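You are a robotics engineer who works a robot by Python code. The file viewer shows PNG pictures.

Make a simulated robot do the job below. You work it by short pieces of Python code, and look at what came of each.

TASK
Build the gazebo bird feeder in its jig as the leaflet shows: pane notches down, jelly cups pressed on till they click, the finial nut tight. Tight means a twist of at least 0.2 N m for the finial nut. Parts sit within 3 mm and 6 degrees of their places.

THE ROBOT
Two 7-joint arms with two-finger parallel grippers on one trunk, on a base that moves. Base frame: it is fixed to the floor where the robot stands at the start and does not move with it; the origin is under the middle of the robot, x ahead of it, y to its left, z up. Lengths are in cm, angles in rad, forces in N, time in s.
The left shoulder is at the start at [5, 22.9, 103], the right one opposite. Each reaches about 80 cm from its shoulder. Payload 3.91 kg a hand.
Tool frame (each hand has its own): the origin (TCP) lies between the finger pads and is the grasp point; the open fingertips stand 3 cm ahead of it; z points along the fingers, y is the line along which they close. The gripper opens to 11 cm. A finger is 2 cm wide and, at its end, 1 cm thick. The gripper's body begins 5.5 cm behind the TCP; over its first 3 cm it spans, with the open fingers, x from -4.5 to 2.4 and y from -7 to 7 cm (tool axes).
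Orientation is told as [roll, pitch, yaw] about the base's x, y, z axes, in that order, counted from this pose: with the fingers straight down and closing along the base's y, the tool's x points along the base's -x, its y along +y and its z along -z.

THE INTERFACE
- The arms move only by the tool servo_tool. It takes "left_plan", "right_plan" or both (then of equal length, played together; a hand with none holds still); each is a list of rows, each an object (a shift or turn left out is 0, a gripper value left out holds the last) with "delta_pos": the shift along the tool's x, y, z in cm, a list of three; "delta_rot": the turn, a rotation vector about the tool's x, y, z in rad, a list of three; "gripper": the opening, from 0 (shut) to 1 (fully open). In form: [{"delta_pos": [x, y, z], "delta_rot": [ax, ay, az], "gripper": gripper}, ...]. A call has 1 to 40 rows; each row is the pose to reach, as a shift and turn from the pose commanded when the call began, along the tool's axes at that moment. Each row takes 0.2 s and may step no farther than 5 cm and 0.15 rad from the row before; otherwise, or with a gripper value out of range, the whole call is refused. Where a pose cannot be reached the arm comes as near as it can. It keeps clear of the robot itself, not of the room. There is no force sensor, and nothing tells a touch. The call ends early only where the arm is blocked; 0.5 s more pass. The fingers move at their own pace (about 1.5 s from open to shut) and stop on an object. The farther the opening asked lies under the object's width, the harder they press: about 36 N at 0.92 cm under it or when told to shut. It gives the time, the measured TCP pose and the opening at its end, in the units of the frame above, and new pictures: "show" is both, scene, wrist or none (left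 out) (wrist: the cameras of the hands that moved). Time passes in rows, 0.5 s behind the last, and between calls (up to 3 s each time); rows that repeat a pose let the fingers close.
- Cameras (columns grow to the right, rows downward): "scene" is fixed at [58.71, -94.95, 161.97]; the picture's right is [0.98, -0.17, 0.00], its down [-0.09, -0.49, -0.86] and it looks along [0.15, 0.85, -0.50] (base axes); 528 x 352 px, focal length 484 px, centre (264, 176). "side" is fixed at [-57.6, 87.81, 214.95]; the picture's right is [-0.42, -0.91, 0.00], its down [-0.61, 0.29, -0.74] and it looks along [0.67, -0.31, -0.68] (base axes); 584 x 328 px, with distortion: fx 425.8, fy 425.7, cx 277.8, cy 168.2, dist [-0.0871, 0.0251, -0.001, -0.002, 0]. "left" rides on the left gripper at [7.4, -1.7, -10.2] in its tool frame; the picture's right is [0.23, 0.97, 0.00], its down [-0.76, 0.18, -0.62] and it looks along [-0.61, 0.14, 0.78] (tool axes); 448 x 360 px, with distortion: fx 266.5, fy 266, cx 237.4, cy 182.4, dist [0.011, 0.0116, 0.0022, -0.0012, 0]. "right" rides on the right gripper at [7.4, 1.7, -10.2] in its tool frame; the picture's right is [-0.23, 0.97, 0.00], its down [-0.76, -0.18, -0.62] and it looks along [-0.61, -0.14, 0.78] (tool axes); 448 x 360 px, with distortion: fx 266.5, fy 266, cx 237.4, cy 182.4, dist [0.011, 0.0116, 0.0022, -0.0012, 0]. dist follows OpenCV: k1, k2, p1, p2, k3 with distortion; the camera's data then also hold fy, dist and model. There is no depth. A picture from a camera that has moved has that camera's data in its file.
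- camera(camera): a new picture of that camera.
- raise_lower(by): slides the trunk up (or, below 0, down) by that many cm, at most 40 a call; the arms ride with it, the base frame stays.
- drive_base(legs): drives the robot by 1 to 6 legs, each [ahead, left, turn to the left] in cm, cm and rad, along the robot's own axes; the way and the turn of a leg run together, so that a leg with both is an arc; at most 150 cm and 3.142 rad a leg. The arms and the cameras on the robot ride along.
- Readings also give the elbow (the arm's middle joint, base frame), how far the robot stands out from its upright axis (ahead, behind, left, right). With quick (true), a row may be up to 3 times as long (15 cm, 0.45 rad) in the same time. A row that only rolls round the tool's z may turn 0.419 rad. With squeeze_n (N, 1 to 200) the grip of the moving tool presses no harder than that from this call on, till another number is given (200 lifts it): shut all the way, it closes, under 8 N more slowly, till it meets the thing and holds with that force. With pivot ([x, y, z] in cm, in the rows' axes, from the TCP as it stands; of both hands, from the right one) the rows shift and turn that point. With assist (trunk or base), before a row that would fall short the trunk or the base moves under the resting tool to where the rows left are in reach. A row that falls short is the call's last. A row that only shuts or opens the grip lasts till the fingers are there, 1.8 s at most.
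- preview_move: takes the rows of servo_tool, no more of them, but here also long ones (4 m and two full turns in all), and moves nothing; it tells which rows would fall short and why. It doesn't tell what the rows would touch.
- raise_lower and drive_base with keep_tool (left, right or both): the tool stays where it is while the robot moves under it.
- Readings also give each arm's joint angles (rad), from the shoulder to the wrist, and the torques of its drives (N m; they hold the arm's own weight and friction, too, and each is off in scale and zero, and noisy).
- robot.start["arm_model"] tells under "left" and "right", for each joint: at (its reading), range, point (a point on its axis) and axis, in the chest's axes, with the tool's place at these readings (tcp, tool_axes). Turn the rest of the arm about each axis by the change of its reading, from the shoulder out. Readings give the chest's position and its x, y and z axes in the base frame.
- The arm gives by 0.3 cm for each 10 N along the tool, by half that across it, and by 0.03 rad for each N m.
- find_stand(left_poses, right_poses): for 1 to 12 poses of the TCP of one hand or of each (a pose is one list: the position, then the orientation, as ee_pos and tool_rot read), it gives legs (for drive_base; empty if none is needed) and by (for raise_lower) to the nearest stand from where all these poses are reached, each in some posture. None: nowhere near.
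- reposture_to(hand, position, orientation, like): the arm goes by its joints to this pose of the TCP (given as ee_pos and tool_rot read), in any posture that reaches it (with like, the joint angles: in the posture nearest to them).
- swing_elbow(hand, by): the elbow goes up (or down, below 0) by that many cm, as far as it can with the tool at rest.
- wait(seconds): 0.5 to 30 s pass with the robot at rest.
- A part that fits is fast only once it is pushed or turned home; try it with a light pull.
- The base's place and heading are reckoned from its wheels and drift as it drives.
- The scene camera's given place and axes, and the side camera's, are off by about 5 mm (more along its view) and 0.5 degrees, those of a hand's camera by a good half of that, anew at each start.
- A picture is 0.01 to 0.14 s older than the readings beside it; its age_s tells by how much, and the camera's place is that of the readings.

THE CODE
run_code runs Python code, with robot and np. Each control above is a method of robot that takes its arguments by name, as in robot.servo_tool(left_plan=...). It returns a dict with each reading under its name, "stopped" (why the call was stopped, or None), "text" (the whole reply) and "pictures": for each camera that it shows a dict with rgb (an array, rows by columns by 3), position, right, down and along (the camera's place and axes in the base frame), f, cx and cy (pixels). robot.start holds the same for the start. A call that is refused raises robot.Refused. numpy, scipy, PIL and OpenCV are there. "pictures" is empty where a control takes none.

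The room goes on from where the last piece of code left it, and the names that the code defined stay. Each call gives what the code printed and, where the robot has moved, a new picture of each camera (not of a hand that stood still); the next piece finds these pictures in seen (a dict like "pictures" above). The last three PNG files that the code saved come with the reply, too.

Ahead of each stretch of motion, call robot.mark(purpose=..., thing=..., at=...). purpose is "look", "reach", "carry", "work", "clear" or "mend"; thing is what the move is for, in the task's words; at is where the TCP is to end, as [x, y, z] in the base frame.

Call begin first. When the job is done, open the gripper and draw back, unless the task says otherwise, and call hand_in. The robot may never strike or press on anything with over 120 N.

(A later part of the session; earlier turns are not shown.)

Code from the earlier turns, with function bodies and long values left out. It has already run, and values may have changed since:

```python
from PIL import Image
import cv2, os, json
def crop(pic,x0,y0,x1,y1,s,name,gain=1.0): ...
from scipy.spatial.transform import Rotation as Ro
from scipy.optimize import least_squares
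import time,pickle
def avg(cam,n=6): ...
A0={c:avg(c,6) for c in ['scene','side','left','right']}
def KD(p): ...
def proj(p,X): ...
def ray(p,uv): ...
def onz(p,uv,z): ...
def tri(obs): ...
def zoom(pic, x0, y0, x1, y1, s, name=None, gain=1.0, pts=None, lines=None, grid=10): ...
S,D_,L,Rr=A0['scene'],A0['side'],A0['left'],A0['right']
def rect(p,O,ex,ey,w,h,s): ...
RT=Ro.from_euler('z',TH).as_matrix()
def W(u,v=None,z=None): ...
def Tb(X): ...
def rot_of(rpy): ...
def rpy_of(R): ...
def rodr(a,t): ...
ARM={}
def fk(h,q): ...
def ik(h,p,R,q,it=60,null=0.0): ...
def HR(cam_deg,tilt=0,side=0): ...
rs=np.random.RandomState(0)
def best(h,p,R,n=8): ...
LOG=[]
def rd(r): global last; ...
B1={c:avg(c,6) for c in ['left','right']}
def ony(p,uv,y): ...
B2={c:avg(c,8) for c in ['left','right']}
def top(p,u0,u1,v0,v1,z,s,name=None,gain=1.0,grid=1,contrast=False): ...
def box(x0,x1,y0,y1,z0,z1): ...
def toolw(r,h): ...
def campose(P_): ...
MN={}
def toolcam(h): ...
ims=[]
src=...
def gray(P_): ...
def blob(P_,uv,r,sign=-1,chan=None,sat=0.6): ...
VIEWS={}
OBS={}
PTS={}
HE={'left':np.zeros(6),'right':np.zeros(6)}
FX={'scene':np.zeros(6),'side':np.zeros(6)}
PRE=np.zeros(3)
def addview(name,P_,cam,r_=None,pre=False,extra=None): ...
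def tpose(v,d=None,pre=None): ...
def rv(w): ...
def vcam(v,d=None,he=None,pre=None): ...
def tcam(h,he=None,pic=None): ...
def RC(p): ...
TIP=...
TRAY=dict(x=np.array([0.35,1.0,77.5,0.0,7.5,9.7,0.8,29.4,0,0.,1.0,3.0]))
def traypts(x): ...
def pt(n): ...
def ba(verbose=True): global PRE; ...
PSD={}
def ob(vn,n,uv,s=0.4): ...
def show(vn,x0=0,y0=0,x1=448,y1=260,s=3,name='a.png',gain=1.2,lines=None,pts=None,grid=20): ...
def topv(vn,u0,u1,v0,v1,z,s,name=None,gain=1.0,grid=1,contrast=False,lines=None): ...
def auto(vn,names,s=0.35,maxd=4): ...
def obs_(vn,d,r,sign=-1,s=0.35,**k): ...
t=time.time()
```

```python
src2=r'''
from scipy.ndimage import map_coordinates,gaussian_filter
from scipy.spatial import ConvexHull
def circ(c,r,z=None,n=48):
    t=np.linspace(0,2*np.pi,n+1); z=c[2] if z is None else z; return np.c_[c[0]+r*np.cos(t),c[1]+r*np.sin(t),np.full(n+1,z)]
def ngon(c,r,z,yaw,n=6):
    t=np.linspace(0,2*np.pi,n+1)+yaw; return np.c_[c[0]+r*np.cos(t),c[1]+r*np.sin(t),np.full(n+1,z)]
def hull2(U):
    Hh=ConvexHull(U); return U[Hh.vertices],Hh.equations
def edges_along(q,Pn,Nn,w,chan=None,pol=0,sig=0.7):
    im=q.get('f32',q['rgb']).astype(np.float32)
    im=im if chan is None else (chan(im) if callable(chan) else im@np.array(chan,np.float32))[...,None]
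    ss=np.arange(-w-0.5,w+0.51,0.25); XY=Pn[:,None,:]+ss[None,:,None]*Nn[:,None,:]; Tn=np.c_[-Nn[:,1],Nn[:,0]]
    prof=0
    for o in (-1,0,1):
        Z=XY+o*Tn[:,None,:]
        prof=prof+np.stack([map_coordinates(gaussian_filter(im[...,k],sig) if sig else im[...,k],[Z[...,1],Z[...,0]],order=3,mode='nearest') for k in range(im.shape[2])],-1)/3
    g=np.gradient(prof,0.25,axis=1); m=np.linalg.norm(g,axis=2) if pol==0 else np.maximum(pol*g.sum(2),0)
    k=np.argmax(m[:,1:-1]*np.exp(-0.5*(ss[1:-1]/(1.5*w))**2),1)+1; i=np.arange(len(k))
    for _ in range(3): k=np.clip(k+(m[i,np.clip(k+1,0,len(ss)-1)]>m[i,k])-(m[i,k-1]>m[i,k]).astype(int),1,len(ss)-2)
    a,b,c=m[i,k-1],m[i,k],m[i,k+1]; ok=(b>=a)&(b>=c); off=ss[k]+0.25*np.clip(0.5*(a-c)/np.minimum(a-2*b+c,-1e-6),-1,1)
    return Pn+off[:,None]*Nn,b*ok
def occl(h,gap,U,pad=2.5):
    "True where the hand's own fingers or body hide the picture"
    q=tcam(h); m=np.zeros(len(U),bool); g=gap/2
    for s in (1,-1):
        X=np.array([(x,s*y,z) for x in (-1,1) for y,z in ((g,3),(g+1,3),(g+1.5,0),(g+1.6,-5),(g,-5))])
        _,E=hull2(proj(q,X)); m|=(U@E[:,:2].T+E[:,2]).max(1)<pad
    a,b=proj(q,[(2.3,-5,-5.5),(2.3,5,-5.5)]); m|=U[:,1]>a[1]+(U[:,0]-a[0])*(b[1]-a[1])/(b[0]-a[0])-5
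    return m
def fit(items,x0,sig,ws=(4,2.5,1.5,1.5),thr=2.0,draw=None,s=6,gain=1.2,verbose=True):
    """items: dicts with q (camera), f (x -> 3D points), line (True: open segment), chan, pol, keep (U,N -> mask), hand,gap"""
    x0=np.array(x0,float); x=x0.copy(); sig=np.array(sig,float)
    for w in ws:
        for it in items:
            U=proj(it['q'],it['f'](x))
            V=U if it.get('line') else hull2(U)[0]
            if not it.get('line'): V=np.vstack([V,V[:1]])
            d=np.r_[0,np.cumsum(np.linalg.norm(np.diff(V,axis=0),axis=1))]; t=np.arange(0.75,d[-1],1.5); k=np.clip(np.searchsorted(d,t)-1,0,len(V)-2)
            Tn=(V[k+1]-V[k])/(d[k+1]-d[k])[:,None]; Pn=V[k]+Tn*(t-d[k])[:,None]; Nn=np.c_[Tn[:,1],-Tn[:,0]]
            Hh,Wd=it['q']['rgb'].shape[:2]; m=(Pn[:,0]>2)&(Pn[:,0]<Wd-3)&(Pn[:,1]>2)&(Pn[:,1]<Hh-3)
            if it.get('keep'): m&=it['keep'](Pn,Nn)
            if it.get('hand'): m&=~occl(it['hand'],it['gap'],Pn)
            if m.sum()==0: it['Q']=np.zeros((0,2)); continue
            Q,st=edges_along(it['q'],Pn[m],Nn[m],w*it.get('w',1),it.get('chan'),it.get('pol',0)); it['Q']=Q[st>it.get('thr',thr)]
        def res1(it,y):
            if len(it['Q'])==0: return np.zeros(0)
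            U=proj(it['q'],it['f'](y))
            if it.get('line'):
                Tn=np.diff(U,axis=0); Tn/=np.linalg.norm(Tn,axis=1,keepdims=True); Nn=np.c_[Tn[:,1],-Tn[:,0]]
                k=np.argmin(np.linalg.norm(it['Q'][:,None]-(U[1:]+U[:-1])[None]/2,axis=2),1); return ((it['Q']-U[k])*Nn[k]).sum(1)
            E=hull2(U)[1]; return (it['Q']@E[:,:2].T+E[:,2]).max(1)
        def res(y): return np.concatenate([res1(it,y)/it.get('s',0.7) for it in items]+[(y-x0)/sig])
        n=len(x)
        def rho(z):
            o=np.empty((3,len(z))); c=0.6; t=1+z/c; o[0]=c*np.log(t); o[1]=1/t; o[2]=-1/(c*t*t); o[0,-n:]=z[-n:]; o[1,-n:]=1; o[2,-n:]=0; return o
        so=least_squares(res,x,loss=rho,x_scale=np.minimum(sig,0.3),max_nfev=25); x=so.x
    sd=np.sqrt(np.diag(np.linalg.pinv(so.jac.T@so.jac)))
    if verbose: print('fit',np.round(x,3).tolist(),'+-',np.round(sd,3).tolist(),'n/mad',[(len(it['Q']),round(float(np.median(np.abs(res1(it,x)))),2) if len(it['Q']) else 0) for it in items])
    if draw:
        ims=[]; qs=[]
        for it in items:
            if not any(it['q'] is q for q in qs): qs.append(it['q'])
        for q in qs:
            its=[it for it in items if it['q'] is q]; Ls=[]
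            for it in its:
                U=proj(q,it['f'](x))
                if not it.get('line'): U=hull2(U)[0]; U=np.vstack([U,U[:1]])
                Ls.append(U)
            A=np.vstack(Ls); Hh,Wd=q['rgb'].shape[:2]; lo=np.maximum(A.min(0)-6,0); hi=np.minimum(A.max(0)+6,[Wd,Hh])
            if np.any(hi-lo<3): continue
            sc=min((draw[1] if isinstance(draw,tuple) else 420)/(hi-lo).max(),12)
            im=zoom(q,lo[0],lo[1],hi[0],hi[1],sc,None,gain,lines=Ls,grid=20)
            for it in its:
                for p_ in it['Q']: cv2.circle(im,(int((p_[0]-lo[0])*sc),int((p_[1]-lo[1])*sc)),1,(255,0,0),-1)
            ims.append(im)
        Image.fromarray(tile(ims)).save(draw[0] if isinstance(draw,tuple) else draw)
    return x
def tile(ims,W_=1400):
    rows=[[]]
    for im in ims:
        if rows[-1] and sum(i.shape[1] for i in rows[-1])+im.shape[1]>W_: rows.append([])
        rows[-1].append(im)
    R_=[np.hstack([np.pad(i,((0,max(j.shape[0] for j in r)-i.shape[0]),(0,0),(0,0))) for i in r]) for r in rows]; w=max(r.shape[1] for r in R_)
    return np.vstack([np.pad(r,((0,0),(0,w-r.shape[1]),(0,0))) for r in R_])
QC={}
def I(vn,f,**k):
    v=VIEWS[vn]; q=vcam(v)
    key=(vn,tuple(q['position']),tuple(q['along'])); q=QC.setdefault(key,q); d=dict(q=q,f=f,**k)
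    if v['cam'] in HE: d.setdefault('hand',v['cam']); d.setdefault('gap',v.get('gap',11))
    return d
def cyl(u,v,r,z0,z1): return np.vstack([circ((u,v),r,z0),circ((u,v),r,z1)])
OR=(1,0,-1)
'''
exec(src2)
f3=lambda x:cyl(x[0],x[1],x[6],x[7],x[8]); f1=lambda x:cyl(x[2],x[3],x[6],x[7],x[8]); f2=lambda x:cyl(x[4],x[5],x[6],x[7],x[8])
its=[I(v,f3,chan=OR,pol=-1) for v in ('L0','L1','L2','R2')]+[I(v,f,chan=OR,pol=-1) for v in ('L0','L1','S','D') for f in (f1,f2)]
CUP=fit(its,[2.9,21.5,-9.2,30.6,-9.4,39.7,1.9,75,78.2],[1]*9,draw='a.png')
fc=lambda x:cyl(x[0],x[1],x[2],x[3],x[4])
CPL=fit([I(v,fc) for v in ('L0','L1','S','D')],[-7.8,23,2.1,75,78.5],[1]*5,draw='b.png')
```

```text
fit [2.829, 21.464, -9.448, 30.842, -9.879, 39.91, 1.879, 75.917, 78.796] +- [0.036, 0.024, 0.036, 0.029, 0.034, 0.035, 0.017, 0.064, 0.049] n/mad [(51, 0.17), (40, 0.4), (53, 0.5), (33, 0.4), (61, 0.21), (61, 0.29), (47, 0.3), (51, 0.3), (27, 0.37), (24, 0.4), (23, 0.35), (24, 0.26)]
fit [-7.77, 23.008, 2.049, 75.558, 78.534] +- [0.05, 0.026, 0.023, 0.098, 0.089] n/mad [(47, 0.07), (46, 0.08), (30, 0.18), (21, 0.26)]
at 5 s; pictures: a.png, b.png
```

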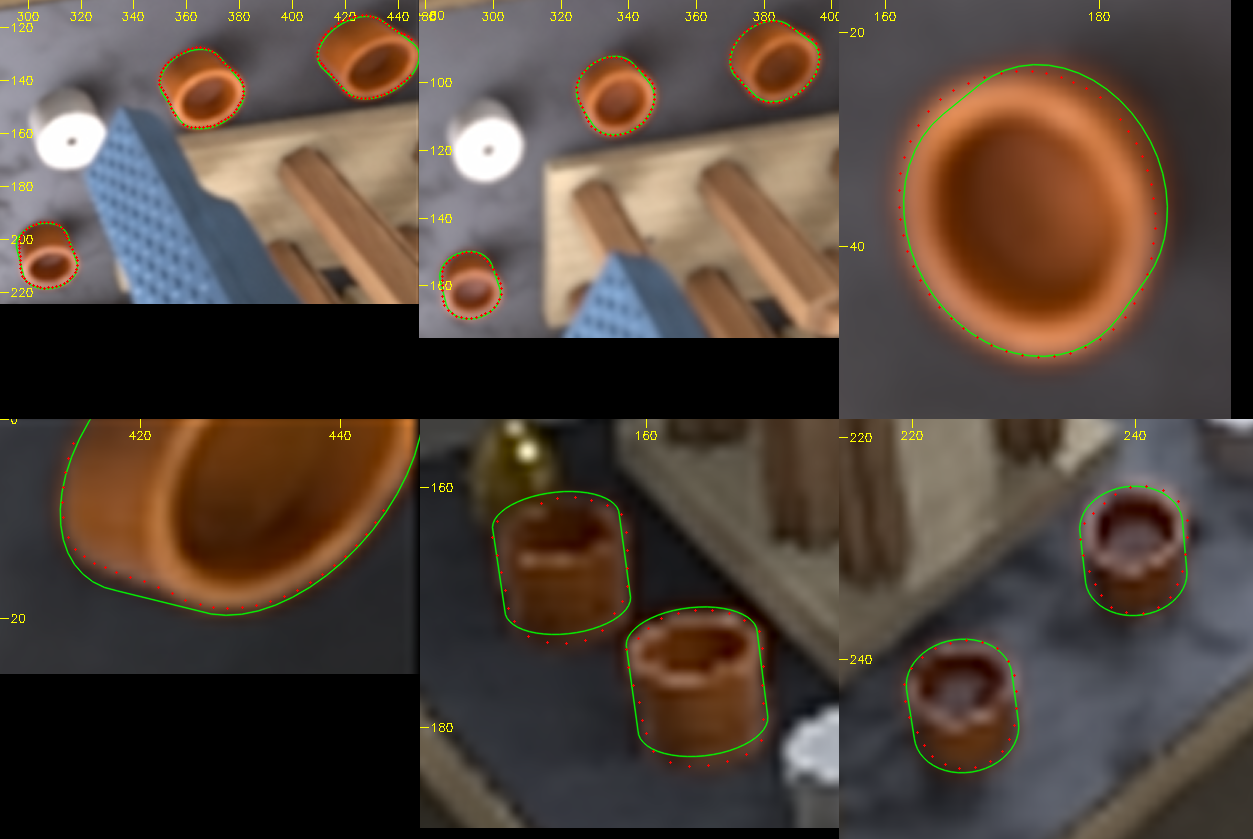

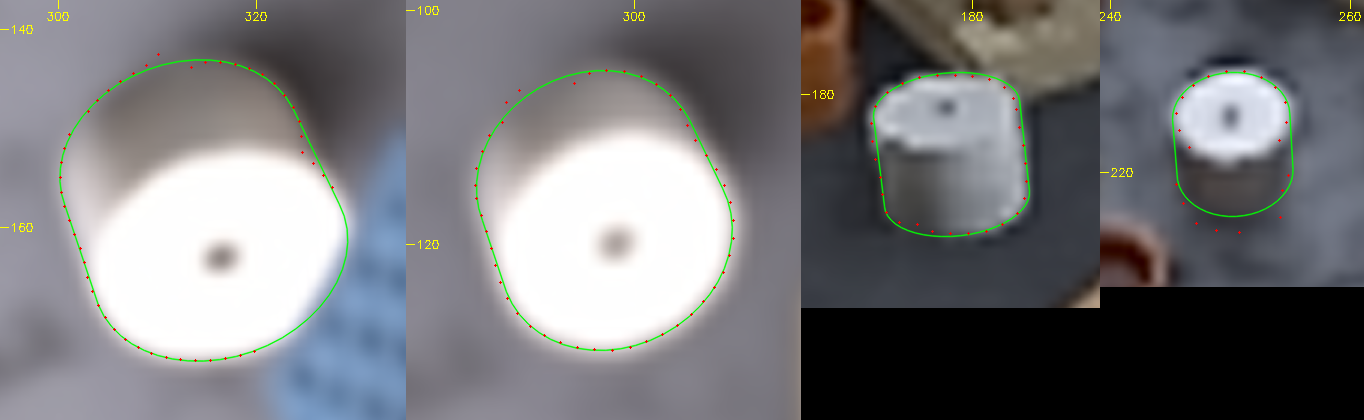

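```python
tx=TRAY['x']
def hexseg(r,z,a,c=None,yaw=None):
    c=TRAY['x'] if c is None else c; yaw=TRAY['x'][3] if yaw is None else yaw
    t0=np.radians(a-30)+yaw; t1=t0+np.pi/3; A=np.array([c[0]+r*np.cos(t0),c[1]+r*np.sin(t0),z]); B=np.array([c[0]+r*np.cos(t1),c[1]+r*np.sin(t1),z])
    return A+np.linspace(0.1,0.9,5)[:,None]*(B-A)
its=[]
for vn,outer,inner in (('R2',(0,60,300),(0,60,300)),('L1',(0,60,120,180,300),(0,60,300)),('S',(180,240,120),(0,60,120)),('L2',(0,60),(0,60))):
    its+=[I(vn,lambda x,a=a:hexseg(x[0],x[2],a),line=True) for a in outer]+[I(vn,lambda x,a=a:hexseg(x[1],x[2],a),line=True) for a in inner]
RIM=fit(its,[15.1,14.0,79.0],[.5]*3,ws=(2,1.5,1.2),draw=('a.png',680))
src3=r'''
CMD={}
def setcmd(h,r_): p,R=toolw(r_,h); CMD[h]=(Tb(p),RT.T@R)
def meas(h,r_=None): p,R=toolw(r_ or last,h); return Tb(p),RT.T@R
GRIP={'left':1.0,'right':1.0}
def rotl(Ra,Rb,t): return rv(Ro.from_matrix(Rb@Ra.T).as_rotvec()*t)@Ra
def path(h,wps,smooth=0.5,start=None,g0=None):
    """wps: (pos, R or None, dict(v=cm/s,w=rad/s,gap=cm,hold=s)); smooth, eased rows of 0.2 s in the table frame"""
    p,R=start or CMD[h]; g=GRIP[h] if g0 is None else g0; dt=0.02; Ps=[p];Q=[Ro.from_matrix(R).as_quat()];G=[g]
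    for wp in wps:
        p1=p if wp[0] is None else np.array(wp[0],float); R1=R if wp[1] is None else wp[1]; o=wp[2] if len(wp)>2 else {}
        g1=o['gap']/11 if 'gap' in o else g; w=Ro.from_matrix(R1@R.T).as_rotvec()
        T=max(np.linalg.norm(p1-p)/o.get('v',20),np.linalg.norm(w)/o.get('w',0.7),o.get('T',0),dt); n=int(np.ceil(T/dt))
        for k in list(range(1,n+1))+[n]*int(o.get('hold',0)/dt):
            t=k/n; Ps.append(p+(p1-p)*t); qq=Ro.from_matrix(rv(w*t)@R).as_quat(); Q.append(qq if qq@Q[-1]>0 else -qq); G.append(g+(g1-g)*t)
        p,R,g=p1,R1,g1
    X=np.c_[Ps,Q,G]; m=max(int(smooth/dt),1); X=np.vstack([np.repeat(X[:1],m,0),X,np.repeat(X[-1:],m,0)])
    X=np.stack([np.convolve(X[:,j],np.ones(m)/m,'valid') for j in range(8)],1)
    n=int(np.ceil((len(X)-1)*dt/0.2-0.3)) or 1; idx=np.linspace(0,len(X)-1,n+1)[1:]
    X=np.stack([np.interp(idx,np.arange(len(X)),X[:,j]) for j in range(8)],1)
    return [(x[:3],Ro.from_quat(x[3:7]).as_matrix(),float(np.clip(x[7],0,1))) for x in X]
def torows(h,rows):
    p0,R0_=CMD[h]; return [dict(delta_pos=(R0_.T@(p-p0)).tolist(),delta_rot=Ro.from_matrix(R0_.T@R).as_rotvec().tolist(),gripper=g) for p,R,g in rows]
def chest(r_=None):
    r_=r_ or last; return Tb(r_['chest position']),RT.T@np.array(r_['chest axes']).T
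def handpts(h,gap):
    s=-1 if h=='left' else 1; g=gap/2; o=[]
    def bx(x0,x1,y0,y1,z0,z1,d=0.8):
        ax=[np.linspace(a,b,int(np.ceil(abs(b-a)/d))+1) for a,b in ((x0,x1),(y0,y1),(z0,z1))]; X=np.stack(np.meshgrid(*ax),-1).reshape(-1,3)
        m=np.zeros(len(X),bool)
        for j in range(3): m|=(X[:,j]==ax[j][0])|(X[:,j]==ax[j][-1])
        o.append(X[m])
    for k in (1,-1): bx(-1,1,k*g,k*(g+1),0,3,0.5); bx(-1,1,k*g,k*(g+1.5),-5.5,0); bx(-1.3,1.3,k*g,k*(g+1.5),-6.5,-4.5)
    bx(-2.4,2.4,-5.3,5.3,-10,-5.5); bx(-4.5,-2.4,-2.5,2.5,-10,-5.5); bx(6.5,10.3,s*1.7-2.2,s*1.7+2.2,-12.8,-9); bx(3,7,s*1.2-1,s*1.2+1,-13,-11)
    for z in np.arange(-17,-10,1.): o.append(circ((0,0),3.5,z,24))
    return np.vstack(o)
OBST={}
def sdist(X,o):
    if o[0]=='cyl':
        _,u,v,r,z0,z1=o; a=np.hypot(X[:,0]-u,X[:,1]-v)-r; b=np.maximum(z0-X[:,2],X[:,2]-z1); return np.hypot(np.maximum(a,0),np.maximum(b,0))+np.minimum(np.maximum(a,b),0)
    if o[0]=='box':
        _,c,Rb,hs=o; d=np.abs((X-c)@Rb)-hs; return np.linalg.norm(np.maximum(d,0),axis=1)+np.minimum(d.max(1),0)
    return o[1](X)
def BX(u0,u1,v0,v1,z0,z1): return ('box',np.array([u0+u1,v0+v1,z0+z1])/2,np.eye(3),np.abs([u1-u0,v1-v0,z1-z0])/2)
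def armpts(h,q,ch):
    x,R,P,A=fk(h,q); P=ch[0]+P@ch[1].T; t=np.linspace(0,1,16)[:,None]
    return np.vstack([P[1]+t*(P[3]-P[1]),P[3]+t*(P[5]-P[3])]),np.r_[np.full(16,5.5),np.linspace(5.5,4.5,16)],P
def sim(h,rows,q=None,held=None,skip=(),ch=None,verbose=True,lim=3.0,other=None):
    ch=ch or chest(); q=np.array(last[h+'_joint angles']) if q is None else q; rng=ARM[h]['rng']; mn={}; worst=(0,0); mar=(9,0,0); out=[]
    for i,(p,R,g) in enumerate(rows):
        q,ep,er=ik(h,(p-ch[0])@ch[1],ch[1].T@R,q,it=25); 
        if ep+er*30>worst[0]: worst=(ep+er*30,i)
        mm=np.minimum(q-rng[:,0],rng[:,1]-q)
        if mm.min()<mar[0] and i>2: mar=(round(float(mm.min()),2),int(mm.argmin())+1,i)
        gap=held[1] if held is not None else g*11
        X=p+handpts(h,gap)@R.T; Ap,Ar,P=armpts(h,q,ch); out.append((q,X,Ap,Ar))
        for k,o in OBST.items():
            if k in skip: continue
            for nm,d in (('hand',sdist(X,o).min()),('arm',(sdist(Ap,o)-Ar).min()))+((('load',sdist(p+held[0]@R.T,o).min()),) if held is not None else ()):
                if d<mn.get((k,nm),(lim,))[0]: mn[(k,nm)]=(round(float(d),1),i)
    if verbose: print(h,len(rows),'rows; ik err %.2f@%d'%worst,'margin(joint,row)',mar,'q',np.round(q,2),'elbow',np.round(P[3],0),'\n   near:',{k[0]+'/'+k[1]:v for k,v in mn.items()})
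    return out
def mutual(a,b):
    from scipy.spatial import cKDTree
    best_=(99,0)
    for i in range(max(len(a),len(b))):
        x=a[min(i,len(a)-1)]; y=b[min(i,len(b)-1)]; A=np.vstack([x[1][::3],x[2]]); B=np.vstack([y[1][::3],y[2]]); ra=np.r_[np.zeros(len(x[1][::3])),x[3]]; rb=np.r_[np.zeros(len(y[1][::3])),y[3]]
        d=(np.linalg.norm(A[:,None]-B[None],axis=2)-ra[:,None]-rb[None]).min()
        if d<best_[0]: best_=(round(float(d),1),i)
    print('   arms apart',best_)
def still(h): return [(CMD[h][0],CMD[h][1],GRIP[h])]
def check(left=None,right=None,hl=None,hr=None,skip=()):
    a=sim('left',left or still('left'),held=hl,skip=skip,verbose=bool(left)); b=sim('right',right or still('right'),held=hr,skip=skip,verbose=bool(right)); mutual(a,b)
    for h,rows in (('left',left),('right',right)):
        if rows:
            rr=torows(h,rows); rr=rr if len(rr)<=40 else rr[::-1][::int(np.ceil(len(rr)/40))][::-1]
            try: print('   preview',h,robot.preview_move(**{h+'_plan':rr})['text'][:400])
            except Exception as e: print('   preview refused',e)
ERR={'left':[],'right':[]}
def go(left=None,right=None,quiet=False,**kw):
    n=max(len(left or []),len(right or [])); pl={h:r+[r[-1]]*(n-len(r)) for h,r in (('left',left),('right',right)) if r}
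    k=int(np.ceil(n/40)); m=int(np.ceil(n/k))
    for i in range(0,n,m):
        r=rd(robot.servo_tool(**{h+'_plan':torows(h,rows[i:i+m]) for h,rows in pl.items()},**kw))
        for h,rows in pl.items(): e=rows[i:i+m][-1]; CMD[h]=(e[0],e[1]); GRIP[h]=e[2]
        if r.get('stopped') or 'short' in r['text']: print(r['text']); break
    for h in pl:
        p,R=meas(h); e=np.r_[p-CMD[h][0],Ro.from_matrix(R@CMD[h][1].T).as_rotvec()*1e3]; ERR[h].append(e)
        if not quiet: print('t',r['time'],h,'at',p,'err',e[:3],np.round(e[3:],0),'gap',r[h+'_finger_gap'],'q',np.round(r[h+'_joint angles'],2),'chest z',r['chest position'][2])
    return r
def snap(name,cam,n=5):
    P_=avg(cam,n); return addview(name,P_,cam,last if cam in HE else None)
def mark(purpose,thing,at): robot.mark(purpose=purpose,thing=thing,at=[round(float(a),1) for a in W(at)])
'''
exec(src3)
for h in ('left','right'): CMD[h]=tpose(VIEWS['L2' if h=='left' else 'R2']); print(CMD[h])
print(chest())
```

```text
fit [15.604, 14.402, 78.873] +- [0.01, 0.011, 0.017] n/mad [(44, 0.14), (52, 0.08), (45, 0.09), (41, 0.06), (51, 0.09), (42, 0.04), (31, 0.36), (28, 0.18), (36, 0.07), (40, 0.08), (27, 0.62), (29, 0.22), (26, 0.11), (29, 0.3), (18, 0.27), (29, 0.24), (19, 0.1), (16, 0.07), (19, 0.14), (11, 0.08), (49, 0.53), (44, 0.07), (48, 0.17), (41, 0.06)]
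(array([ -1.27,  31.93, 120.32]), array([[-1.  ,  0.01,  0.  ],
       [ 0.01,  1.  , -0.  ],
       [-0.  , -0.  , -1.  ]]))
(array([ -1.39,  -9.51, 119.37]), array([[-1.  ,  0.01,  0.  ],
       [ 0.01,  1.  ,  0.  ],
       [-0.  ,  0.  , -1.  ]]))
(array([-42.12,  -0.61, 119.02]), array([[ 1.  ,  0.01, -0.  ],
       [-0.01,  1.  , -0.  ],
       [ 0.  ,  0.  ,  1.  ]]))
at 5 s; pictures: a.png
```

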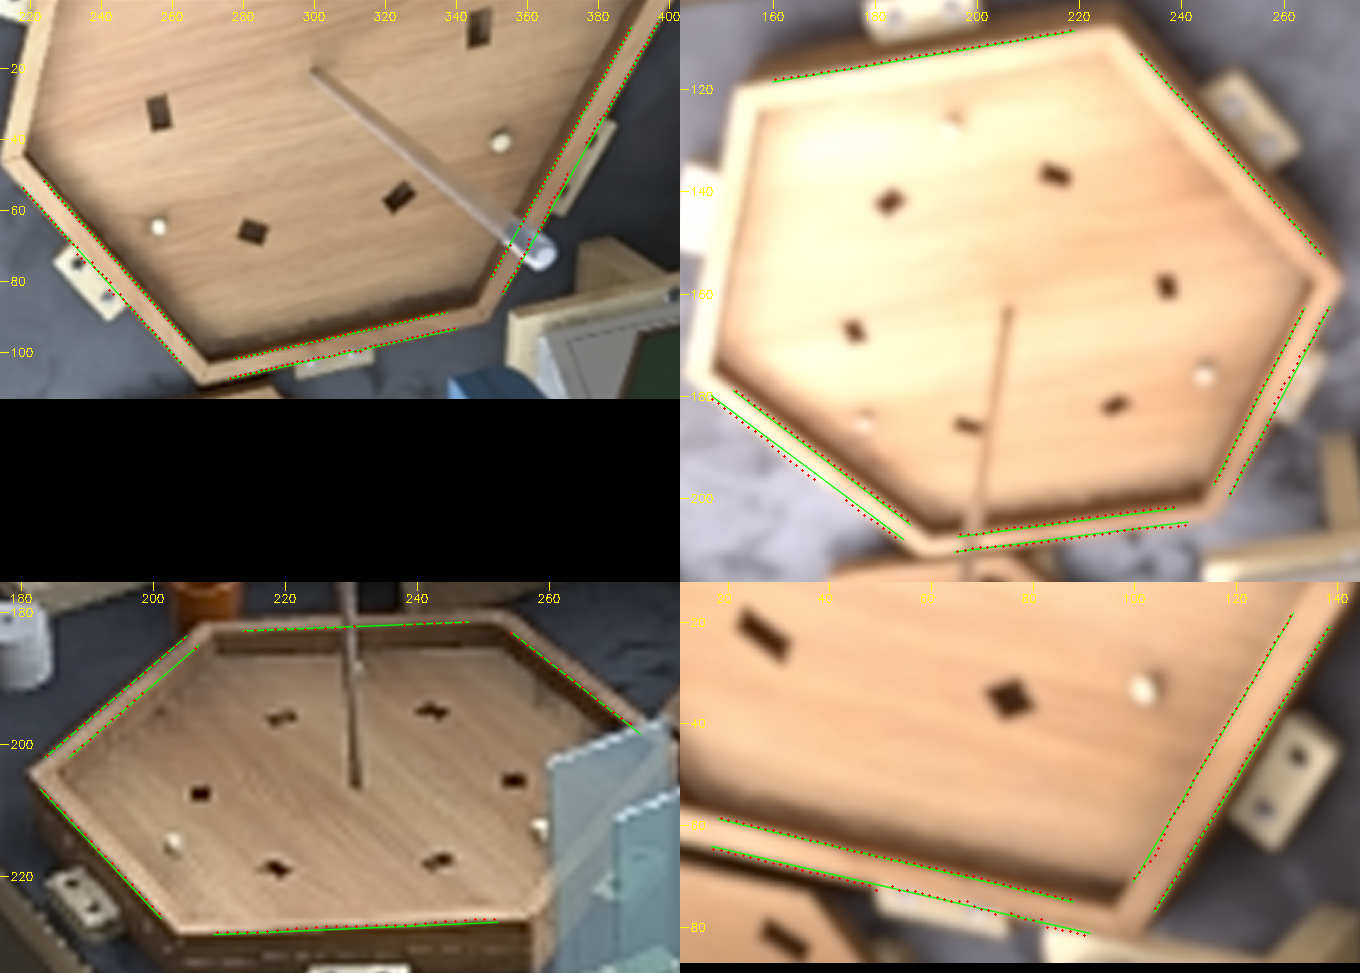

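```python
C0=TRAY['x'][:2].copy(); ZT=75.5
def rimd(X):
    a=np.radians(np.arange(0,360,60))+TRAY['x'][3]; ap=((X[:,:2]-C0)@np.array([np.cos(a),np.sin(a)])).max(1)
    A=np.abs(ap-13.0)-0.52; B=X[:,2]-78.9; d=np.hypot(np.maximum(A,0),np.maximum(B,0))+np.minimum(np.maximum(A,B),0)
    return np.minimum(d,np.hypot(np.maximum(ap-13.5,0),np.maximum(X[:,2]-77.3,0)))
OBST.update(rod=('cyl',C0[0],C0[1],0.3,77,106.6),tray=('f',rimd),table=BX(-15.6,33,-49,52,70,ZT),wall=BX(34,60,-100,100,0,200),sill=BX(26,40,-100,8,94,99),shelf=BX(11,33,9.5,56,75,85),
  leaflet=('box',np.array([19.6,34,98.5]),Ro.from_euler('y',30,degrees=True).as_matrix(),np.array([0.4,21.5,15.3])),
  cupola=('cyl',-7.8,23,2.05,75,78.6),cup3=('cyl',2.83,21.46,1.8,75,78.6),cup1=('cyl',-9.4,30.75,1.8,75,78.6),cup2=('cyl',-9.75,39.8,1.8,75,78.6),
  finial=('cyl',-8.3,46.5,1.3,75,79),prack=BX(-4.4,7.4,26.5,48,75,77.4),panes=BX(-3.2,3.3,-44.5,-20.5,75,91.8),krack=BX(-3.8,3.8,-47,-18,75,78.4),cone=('cyl',-10.95,-22.7,1.2,75,81.7),cone2=('cyl',-10.95,-22.7,5,75,77),cap=('cyl',-8.7,-33.1,3,75,78),roof=('cyl',19.2,-34.2,13,75,79),roof2=('cyl',19.2,-34.2,3,75,83.4),ring=('cyl',23.2,-8,9,75,78.3))
for i,v in enumerate((29.5,37.5,45.5)):
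    OBST['pf%d'%(i+1)]=('cyl',-2.6,v,1.45,77,93.2); OBST['pb%d'%(i+1)]=('cyl',5.4,v,1.45,77,93.2)
def family(h,p,R,zs,gap=5.5,n=14):
    ch=(np.array([-42.1,-0.6,zs]),chest()[1]); m=ARM[h]; out=[]
    for k in range(n):
        q=m['q0']+rs.randn(7)*0.5; q[6]=rs.uniform(-2.5,2.5); q,ep,er=ik(h,(p-ch[0])@ch[1],ch[1].T@R,np.clip(q,*m['rng'].T))
        if ep<0.1 and er<0.01:
            Ap,Ar,P=armpts(h,q,ch); out.append((round(P[3][2]),P[3].round(0).tolist(),round(float((sdist(Ap,OBST['rod'])-Ar).min()),1),round(float(np.minimum(q-m['rng'][:,0],m['rng'][:,1]-q).min()),2)))
    X=p+handpts(h,gap)@R.T
    print('  hand',{k:round(float(sdist(X,o).min()),1) for k,o in OBST.items() if sdist(X,o).min()<3}); 
    for o in sorted(out)[::max(1,len(out)//4)]: print('   ',o[1:])
for az,tl,zs in ((275,20,112),(275,35,110),(270,45,110)):
    R=HR(az,tl); print('left p300',az,tl,zs); family('left',pt('p300')*[1,1,0]+[0,0,79]-R[:,2]*2.2,R,zs)
for az,tl,zs in ((210,35,115),(220,45,112)):
    R=HR(az,tl); print('right cup3',az,tl,zs); family('right',np.array([2.83,21.46,77.2])-R[:,2]*2.2,R,zs)
R=HR(265); print('left p60'); family('left',pt('p60')*[1,1,0]+[0,0,81],R,119)
```

```text
left p300 275 20 112
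  hand {'tray': 0.2, 'table': 2.4, 'panes': 2.2}
    ([-11.0, 11.0, 101.0], -1.5, 0.09)
    ([-9.0, 11.0, 106.0], -2.3, 0.09)
    ([-9.0, 10.0, 108.0], -2.3, 0.06)
    ([-9.0, 9.0, 110.0], -2.1, 0.03)
left p300 275 35 110
  hand {'tray': 0.1, 'table': 2.3, 'panes': 0.8}
left p300 270 45 110
  hand {'tray': -0.1, 'table': 2.2, 'panes': -1.2, 'krack': 1.4, 'roof': 2.4}
right cup3 210 35 115
  hand {'tray': 1.2, 'table': 0.5, 'cup3': 1.0, 'prack': 1.2}
    ([-12.0, -14.0, 99.0], 4.7, 0.15)
    ([-11.0, -14.0, 102.0], 4.1, 0.13)
    ([-10.0, -12.0, 106.0], 3.5, 0.08)
    ([-10.0, -12.0, 107.0], 3.4, 0.08)
    ([-10.0, -10.0, 110.0], 3.5, 0.0)
right cup3 220 45 112
  hand {'tray': -0.4, 'table': 0.4, 'cupola': 2.4, 'cup3': 1.0, 'prack': 1.3}
    ([-13.0, -18.0, 93.0], 5.2, 0.0)
    ([-9.0, -17.0, 100.0], 3.8, 0.17)
    ([-8.0, -15.0, 106.0], 3.2, 0.17)
    ([-8.0, -14.0, 108.0], 3.2, 0.13)
    ([-9.0, -10.0, 112.0], 3.7, 0.0)
    ([-9.0, -10.0, 112.0], 3.7, 0.0)
left p60
  hand {'tray': 0.1, 'table': 2.5, 'shelf': 1.6, 'leaflet': 1.9}
    ([-12.0, 34.0, 104.0], 5.0, 0.53)
    ([-11.0, 34.0, 108.0], 5.0, 0.67)
    ([-8.0, 33.0, 113.0], 5.0, 0.63)
    ([-8.0, 32.0, 115.0], 5.0, 0.51)
    ([-6.0, 27.0, 122.0], 5.0, 0.11)
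at 5 s; pictures: none, as the robot has not moved
```

```python
Rc1=HR(180,6)
g1=np.array([-9.42,30.78,76.6])-Rc1[:,2]*3
rows=path('left',[((-10.5,30.8,104),Rc1,dict(gap=7)),(g1+[-0.3,0,7],None,dict(gap=5.6))])
check(left=rows)
```

```text
left 12 rows; ik err 0.00@4 margin(joint,row) (0.12, 4, 6) q [ 1.11  1.4  -1.61  2.26 -2.05  1.19 -2.17] elbow [-30.  52. 116.] 
   near: {'pf1/hand': (2.1, 11)}
   arms apart (27.5, 0)
   preview left every row is in reach
at 5 s; pictures: scene, side
```

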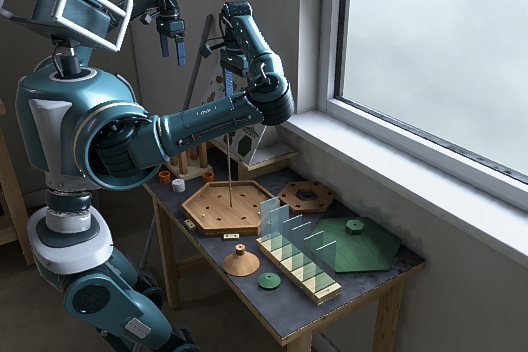

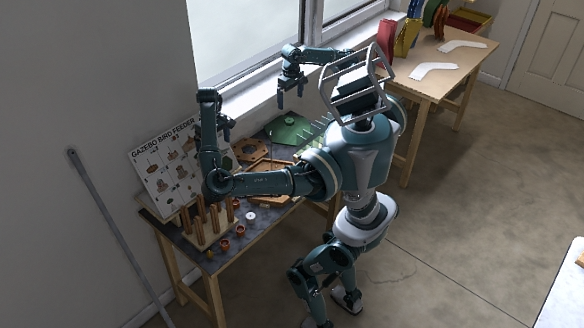

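```python
mark('reach','jelly cup',g1)
rows=path('left',[((-10.4,30.8,99.5),Rc1,dict(gap=6.5))])
go(left=rows); snap('L3','left',8); print(last['text'])
show('L3',0,0,448,260,3,'a.png',lines=[circ((-9.42,30.78),1.8,78.5),circ((-9.75,39.8),1.8,78.5),circ((-7.8,23),2.05,78.5)])
```

```text
t 7.2 left at [-10.42  30.86  99.38] err [-0.02  0.06 -0.12] [ 3.  4. -2.] gap 6.56 q [ 1.62  1.51 -1.66  2.4  -1.68  1.48 -2.24] chest z 119.27
time: 7.2
left_ee_pos: [48.42, 55.44, 99.38]
left_tool_rot: [0.003, -0.101, 0.413]
left_finger_gap: 6.56
left_joint angles: [1.62, 1.51, -1.66, 2.396, -1.679, 1.482, -2.241]
left_joint torques: [5.08, -0.91, 4.6, -0.84, -0.02, 0.03, -0.04]
left_elbow: [19.13, 66.69, 119.43]
right_ee_pos: [73.08, 22.21, 119.16]
right_tool_rot: [0.001, 0.0, 0.407]
right_finger_gap: 11.04
right_joint angles: [1.847, 0.468, -1.3, 1.709, -1.255, 1.916, -1.81]
right_joint torques: [11.88, -1.09, 3.79, -1.32, 0.08, 0.07, -0.03]
right_elbow: [75.71, -5.8, 127.21]
left joints allow a turn about the tool's z of: [0.698, -5.236]
trunk travel left (down, up): [-41.0, 9.3]
robot x, y, heading: [32.35, 13.85, 0.405]
stands out: [45.3, 29.5, 59.9, 41.6]
chest position: [32.25, 13.84, 119.27]
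chest axes: [[0.9184, 0.3956, -0.0001], [-0.3956, 0.9184, 0.0001], [0.0001, 0.0, 1.0]]
at 7 s; pictures: scene, left, side, a.png
```

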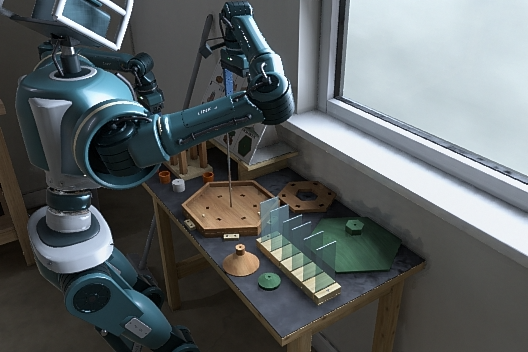

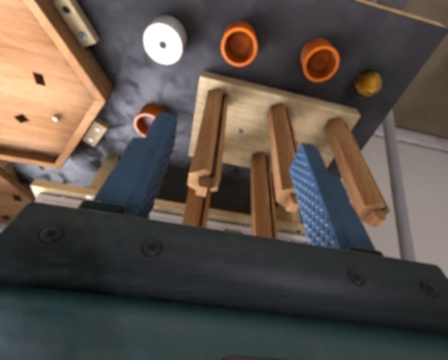

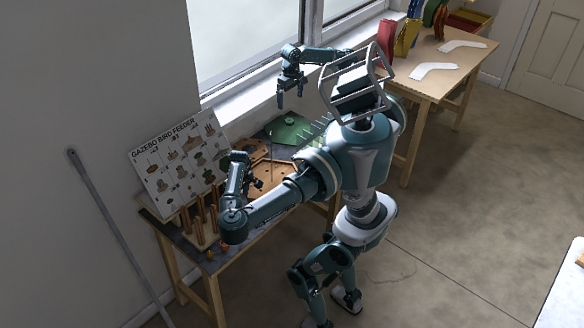

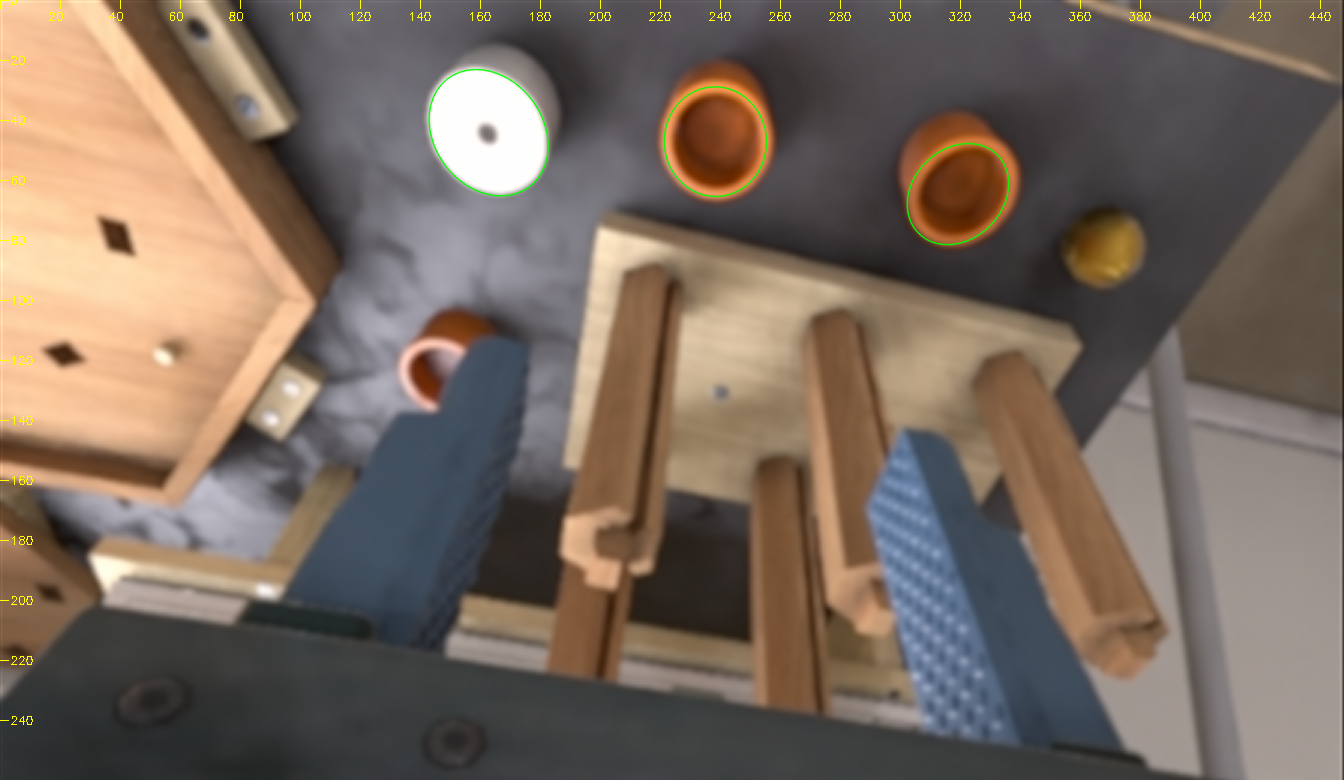

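```python
YY=(0.299,0.587,0.114)
def gray(P_): return P_.get('f32',P_['rgb']).astype(np.float32)@np.array(YY,np.float32)
auto('L3',['h90','h30','p60','cupola','r1']); obs_('L3',dict(j1=(97,129.4),j2=(89.8,139.2),sh1=(88.7,196.5)),0,s=0.5); ba()
f1=lambda x:cyl(x[0],x[1],x[2],x[3],x[3]+x[4]); ft=lambda x:circ(x,x[5],x[3]+x[4])
X1=fit([I('L3',f1,chan=YY,pol=-1,thr=1),I('L3',ft,chan=YY,pol=1),I('L1',ft,chan=YY,pol=1),I('L0',ft,chan=YY,pol=1),I('L0',f1,chan=YY,thr=1)],[-9.42,30.8,1.85,75.5,3,1.45],[.5,.5,.2,.1,.2,.2],ws=(2,1.5,1.5),draw='a.png')
show('L3',170,150,250,215,14,'b.png',pts=[],grid=10)
```

```text
rms 0.34
left [ 0.02  0.    0.21  1.74 -0.6  -2.04] +- [0.04 0.04 0.06 2.07 2.15 2.03]
right [ 0.2  -0.05 -0.3   0.6   3.34 -0.73] +- [0.04 0.04 0.06 1.79 1.9  1.94]
scene [ 0.04 -0.28  0.07  7.45  8.02 -0.91] +- [0.42 0.52 0.57 3.57 3.24 2.77]
side [ 0.22  0.11 -0.72  3.07  1.17  2.8 ] +- [0.72 0.73 0.83 4.17 4.18 3.57]
pre [-0.087, 0.077, -0.001]
tray [0.002, 0.904, 77.29, -0.009, 7.527, 9.826, 0.785, 29.243, 0.009, 0.017, 0.978, 3.002] 
  +- [0.088, 0.082, 0.151, 0.003, 0.025, 0.053, 0.092, 0.157, 0.045, 0.045, 0.013, 0.049]
fit [-9.421, 30.814, 1.913, 75.69, 2.845, 1.519] +- [0.026, 0.013, 0.013, 0.066, 0.071, 0.012] n/mad [(75, 0.24), (62, 0.18), (31, 0.52), (39, 0.21), (58, 0.34)]
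at 7 s; pictures: a.png, b.png
```

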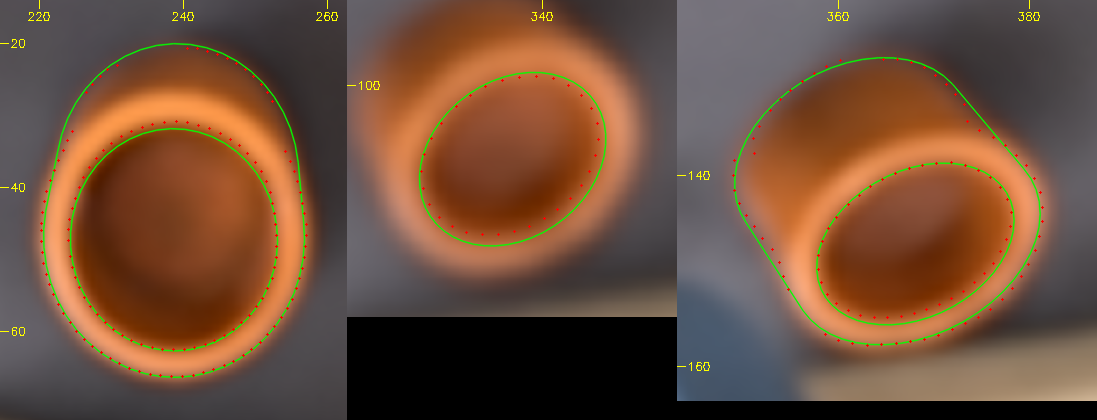

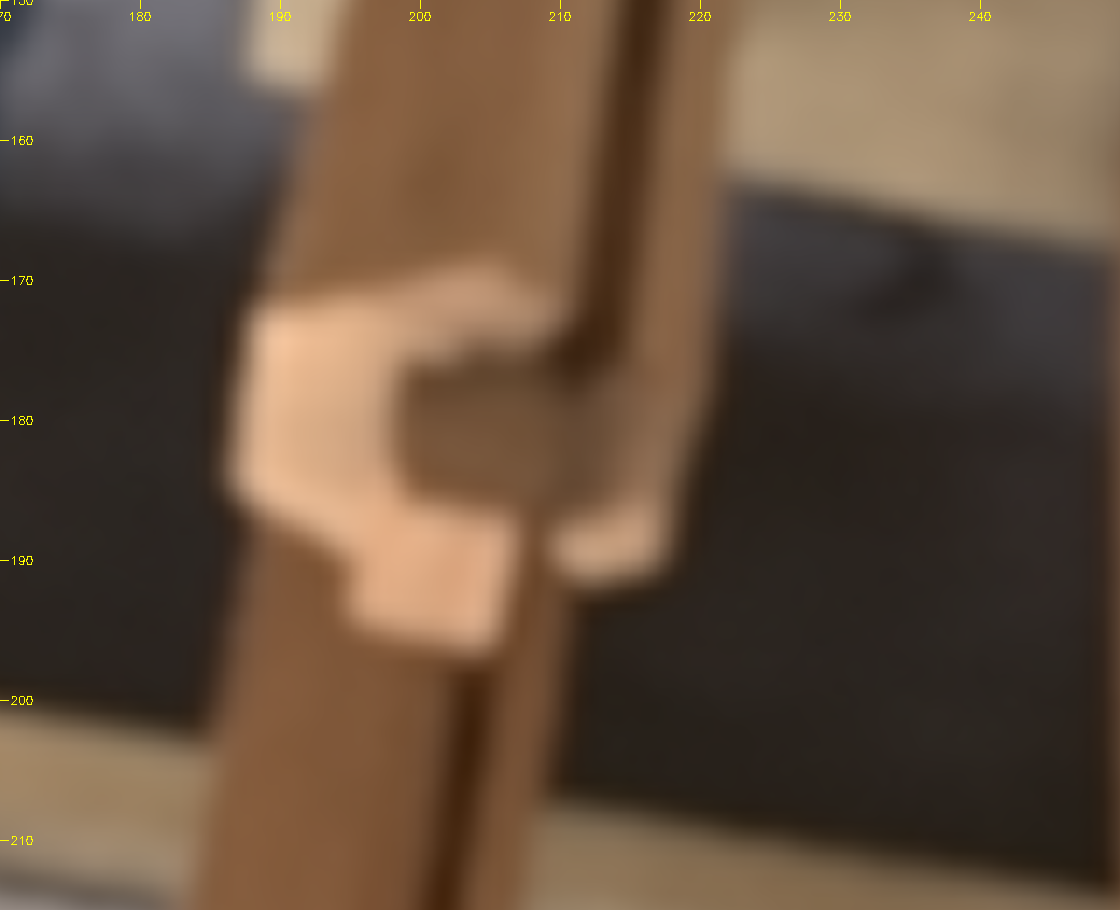

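```python
g1=np.array([-9.42,30.80,76.6])-Rc1[:,2]*3+[-0.08,0,0]
rows=path('left',[(g1+[-0.2,0,4],None,dict(gap=5.4)),(g1,None,dict(v=9))])
check(left=rows,skip=('cup1',))
def shut(rows,g=0.0,n=1): return rows+[(rows[-1][0],rows[-1][1],g)]*n
go(left=shut(rows)); snap('L4','left',6)
show('L4',120,20,360,240,5,'a.png',lines=[circ((-9.42,30.81),1.9,78.53),circ((-9.42,30.81),1.9,75.55)])
```

```text
left 9 rows; ik err 0.00@3 margin(joint,row) (0.21, 4, 3) q [ 1.21  1.27 -1.96  2.11 -2.2   0.98 -2.07] elbow [-27.  51. 115.] 
   near: {'pf1/hand': (1.9, 8), 'cupola/hand': (2.0, 8), 'table/hand': (1.0, 8)}
   arms apart (30.4, 0)
   preview left every row is in reach
t 10.2 left at [-9.72 30.81 79.51] err [ 0.09  0.01 -0.07] [-1. -1. -0.] gap 3.68 q [ 1.3   1.27 -2.04  2.11 -2.19  0.96 -2.06] chest z 119.07
at 10 s; pictures: scene, left, side, a.png
```

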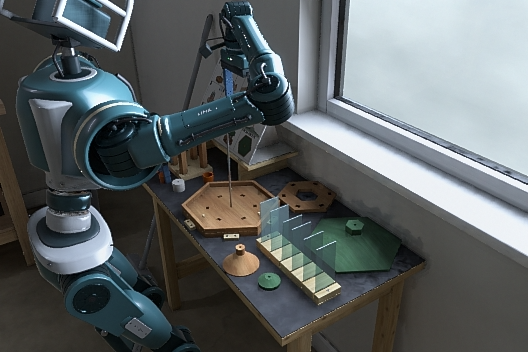

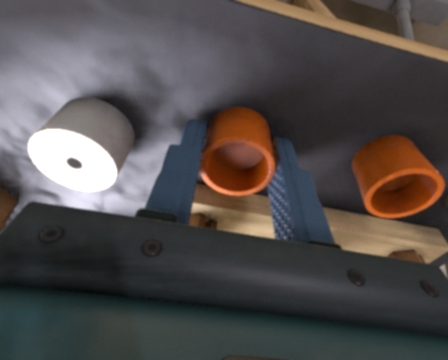

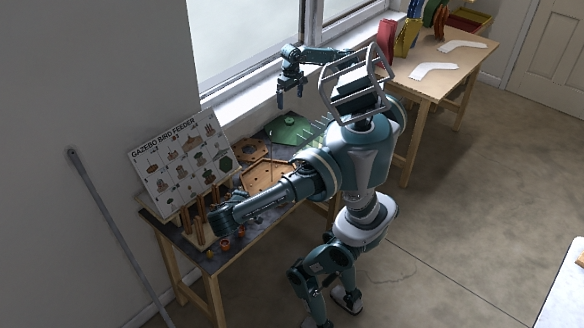

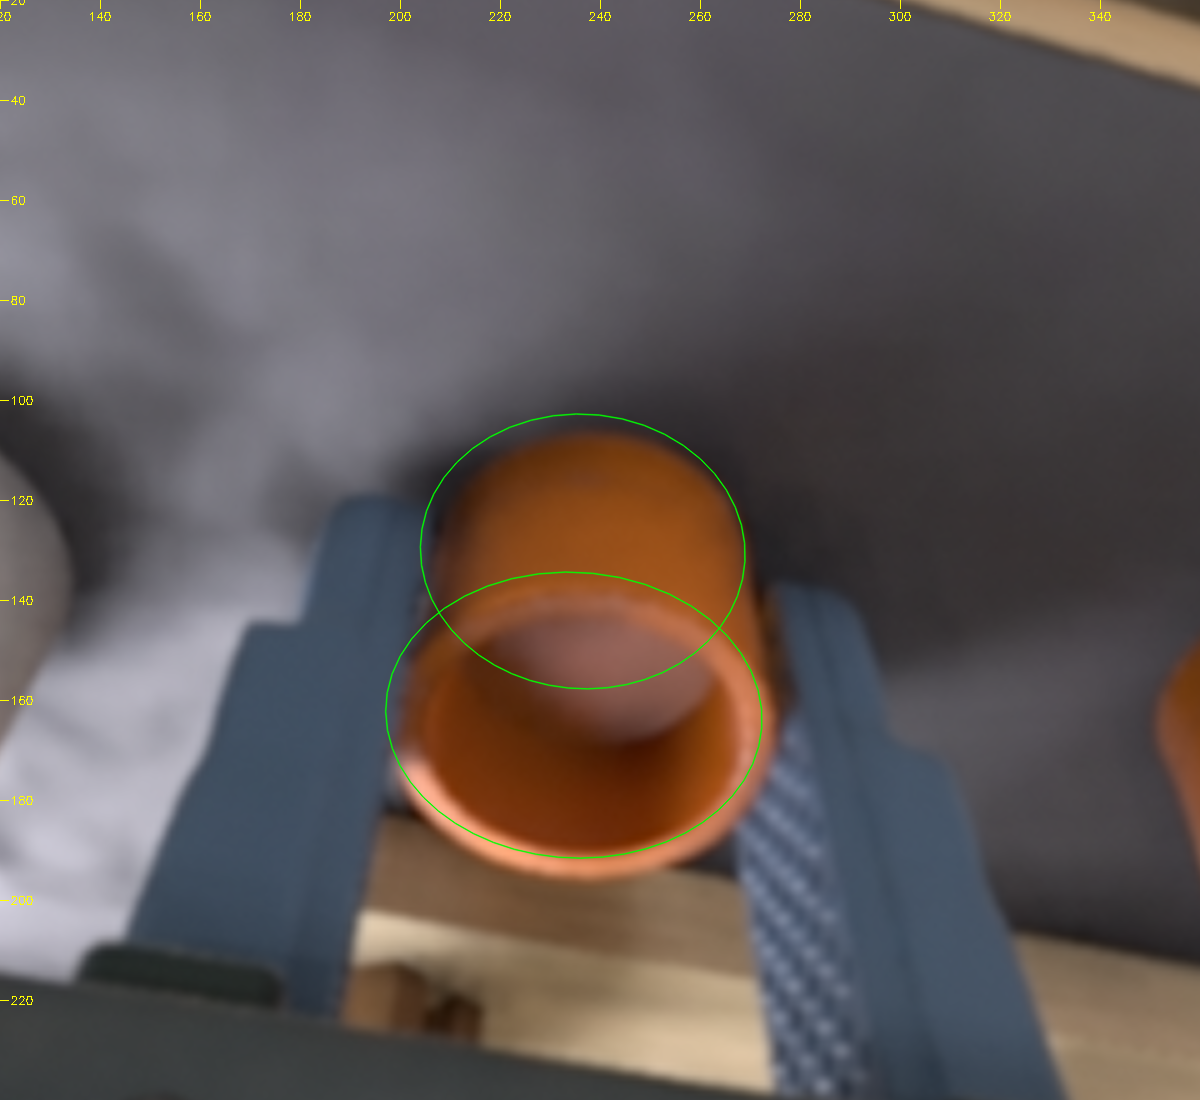

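```python
auto('L4',['cupola'],maxd=8); ba(False); print(VIEWS['L4']['d'],tpose(VIEWS['L4'])[0]-CMD['left'][0],tpose(VIEWS['L3'])[0],PTS['cupola'])
def TI(vn,f,**k):
    "item in the TOOL frame of a view"
    v=VIEWS[vn]; q=tcam(v['cam'],pic=v['pic']); q=QC.setdefault(('T',vn,tuple(q['position'])),q); return dict(q=q,f=f,hand=v['cam'],gap=v['gap'],**k)
def body(x,Rn): 
    Rb=rv(np.array(x[3:6]))@Rn; return lambda X:np.array(x[:3])+np.array(X)@Rb.T
def cupfit(vn,Rg,c0,draw='a.png',sig=0.02):
    Rn=Rg.T
    its=[TI(vn,lambda x:body(x,Rn)(cyl(0,0,x[6],0,x[8])),thr=1.5),TI(vn,lambda x:body(x,Rn)(circ((0,0),x[7],x[8])),chan=YY,pol=1,thr=1),TI(vn,lambda x:body(x,Rn)(circ((0,0),x[6],x[8])),chan=YY,pol=-1,thr=1)]
    return fit(its,np.r_[c0,0,0,0,1.9,1.5,3.0],[.3,.3,.15,sig,sig,sig,.02,.05,.05],draw=(draw,700))
pg,Rg=CMD['left']; c0=Rg.T@(np.array([-9.42,30.81,75.53])-pg); print(c0)
xc=cupfit('L4',Rg,c0)
OBST.pop('cup1',None)
Rp=HR(265,6); cb=xc[:3]
hov=pt('p60')+[0,0,1.2]-Rp@cb
rows=path('left',[(pg+[-0.5,0,6],None,dict(v=12)),((-9,19,87),HR(205,6)),((1,13.5,86.5),HR(258,6)),(hov+[0,0,1.5],Rp,dict(v=12)),(hov,None,dict(v=8))])
check(left=rows,hl=(body(xc,Rg.T)(cyl(0,0,1.9,0,3)),3.7))
```

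```text
[-0.04 -0.01 -0.04  0.    0.   -0.  ] [ 0.07  0.07 -0.01] [-10.32  30.88  99.52] [-7.85 22.98 78.72]
[0.03 0.01 4.07]
fit [-0.054, 0.063, 3.952, -0.008, -0.043, 0.001, 1.91, 1.584, 2.972] +- [0.052, 0.02, 0.094, 0.007, 0.006, 0.019, 0.016, 0.014, 0.038] n/mad [(105, 0.24), (89, 0.2), (84, 0.23)]
left 19 rows; ik err 0.01@17 margin(joint,row) (0.23, 4, 5) q [ 1.28  0.41 -1.7   1.49 -1.88  1.4  -0.5 ] elbow [ -9.  32. 110.] 
   near: {'table/hand': (1.4, 0), 'table/load': (0.5, 0), 'cupola/hand': (2.9, 0), 'pf1/hand': (1.9, 0), 'rod/hand': (-0.0, 14), 'tray/load': (0.9, 18), 'rod/arm': (2.9, 18), 'tray/hand': (1.7, 18), 'shelf/hand': (2.6, 18)}
   arms apart (12.9, 15)
   preview left every row is in reach
at 10 s; pictures: scene, side, a.png
```

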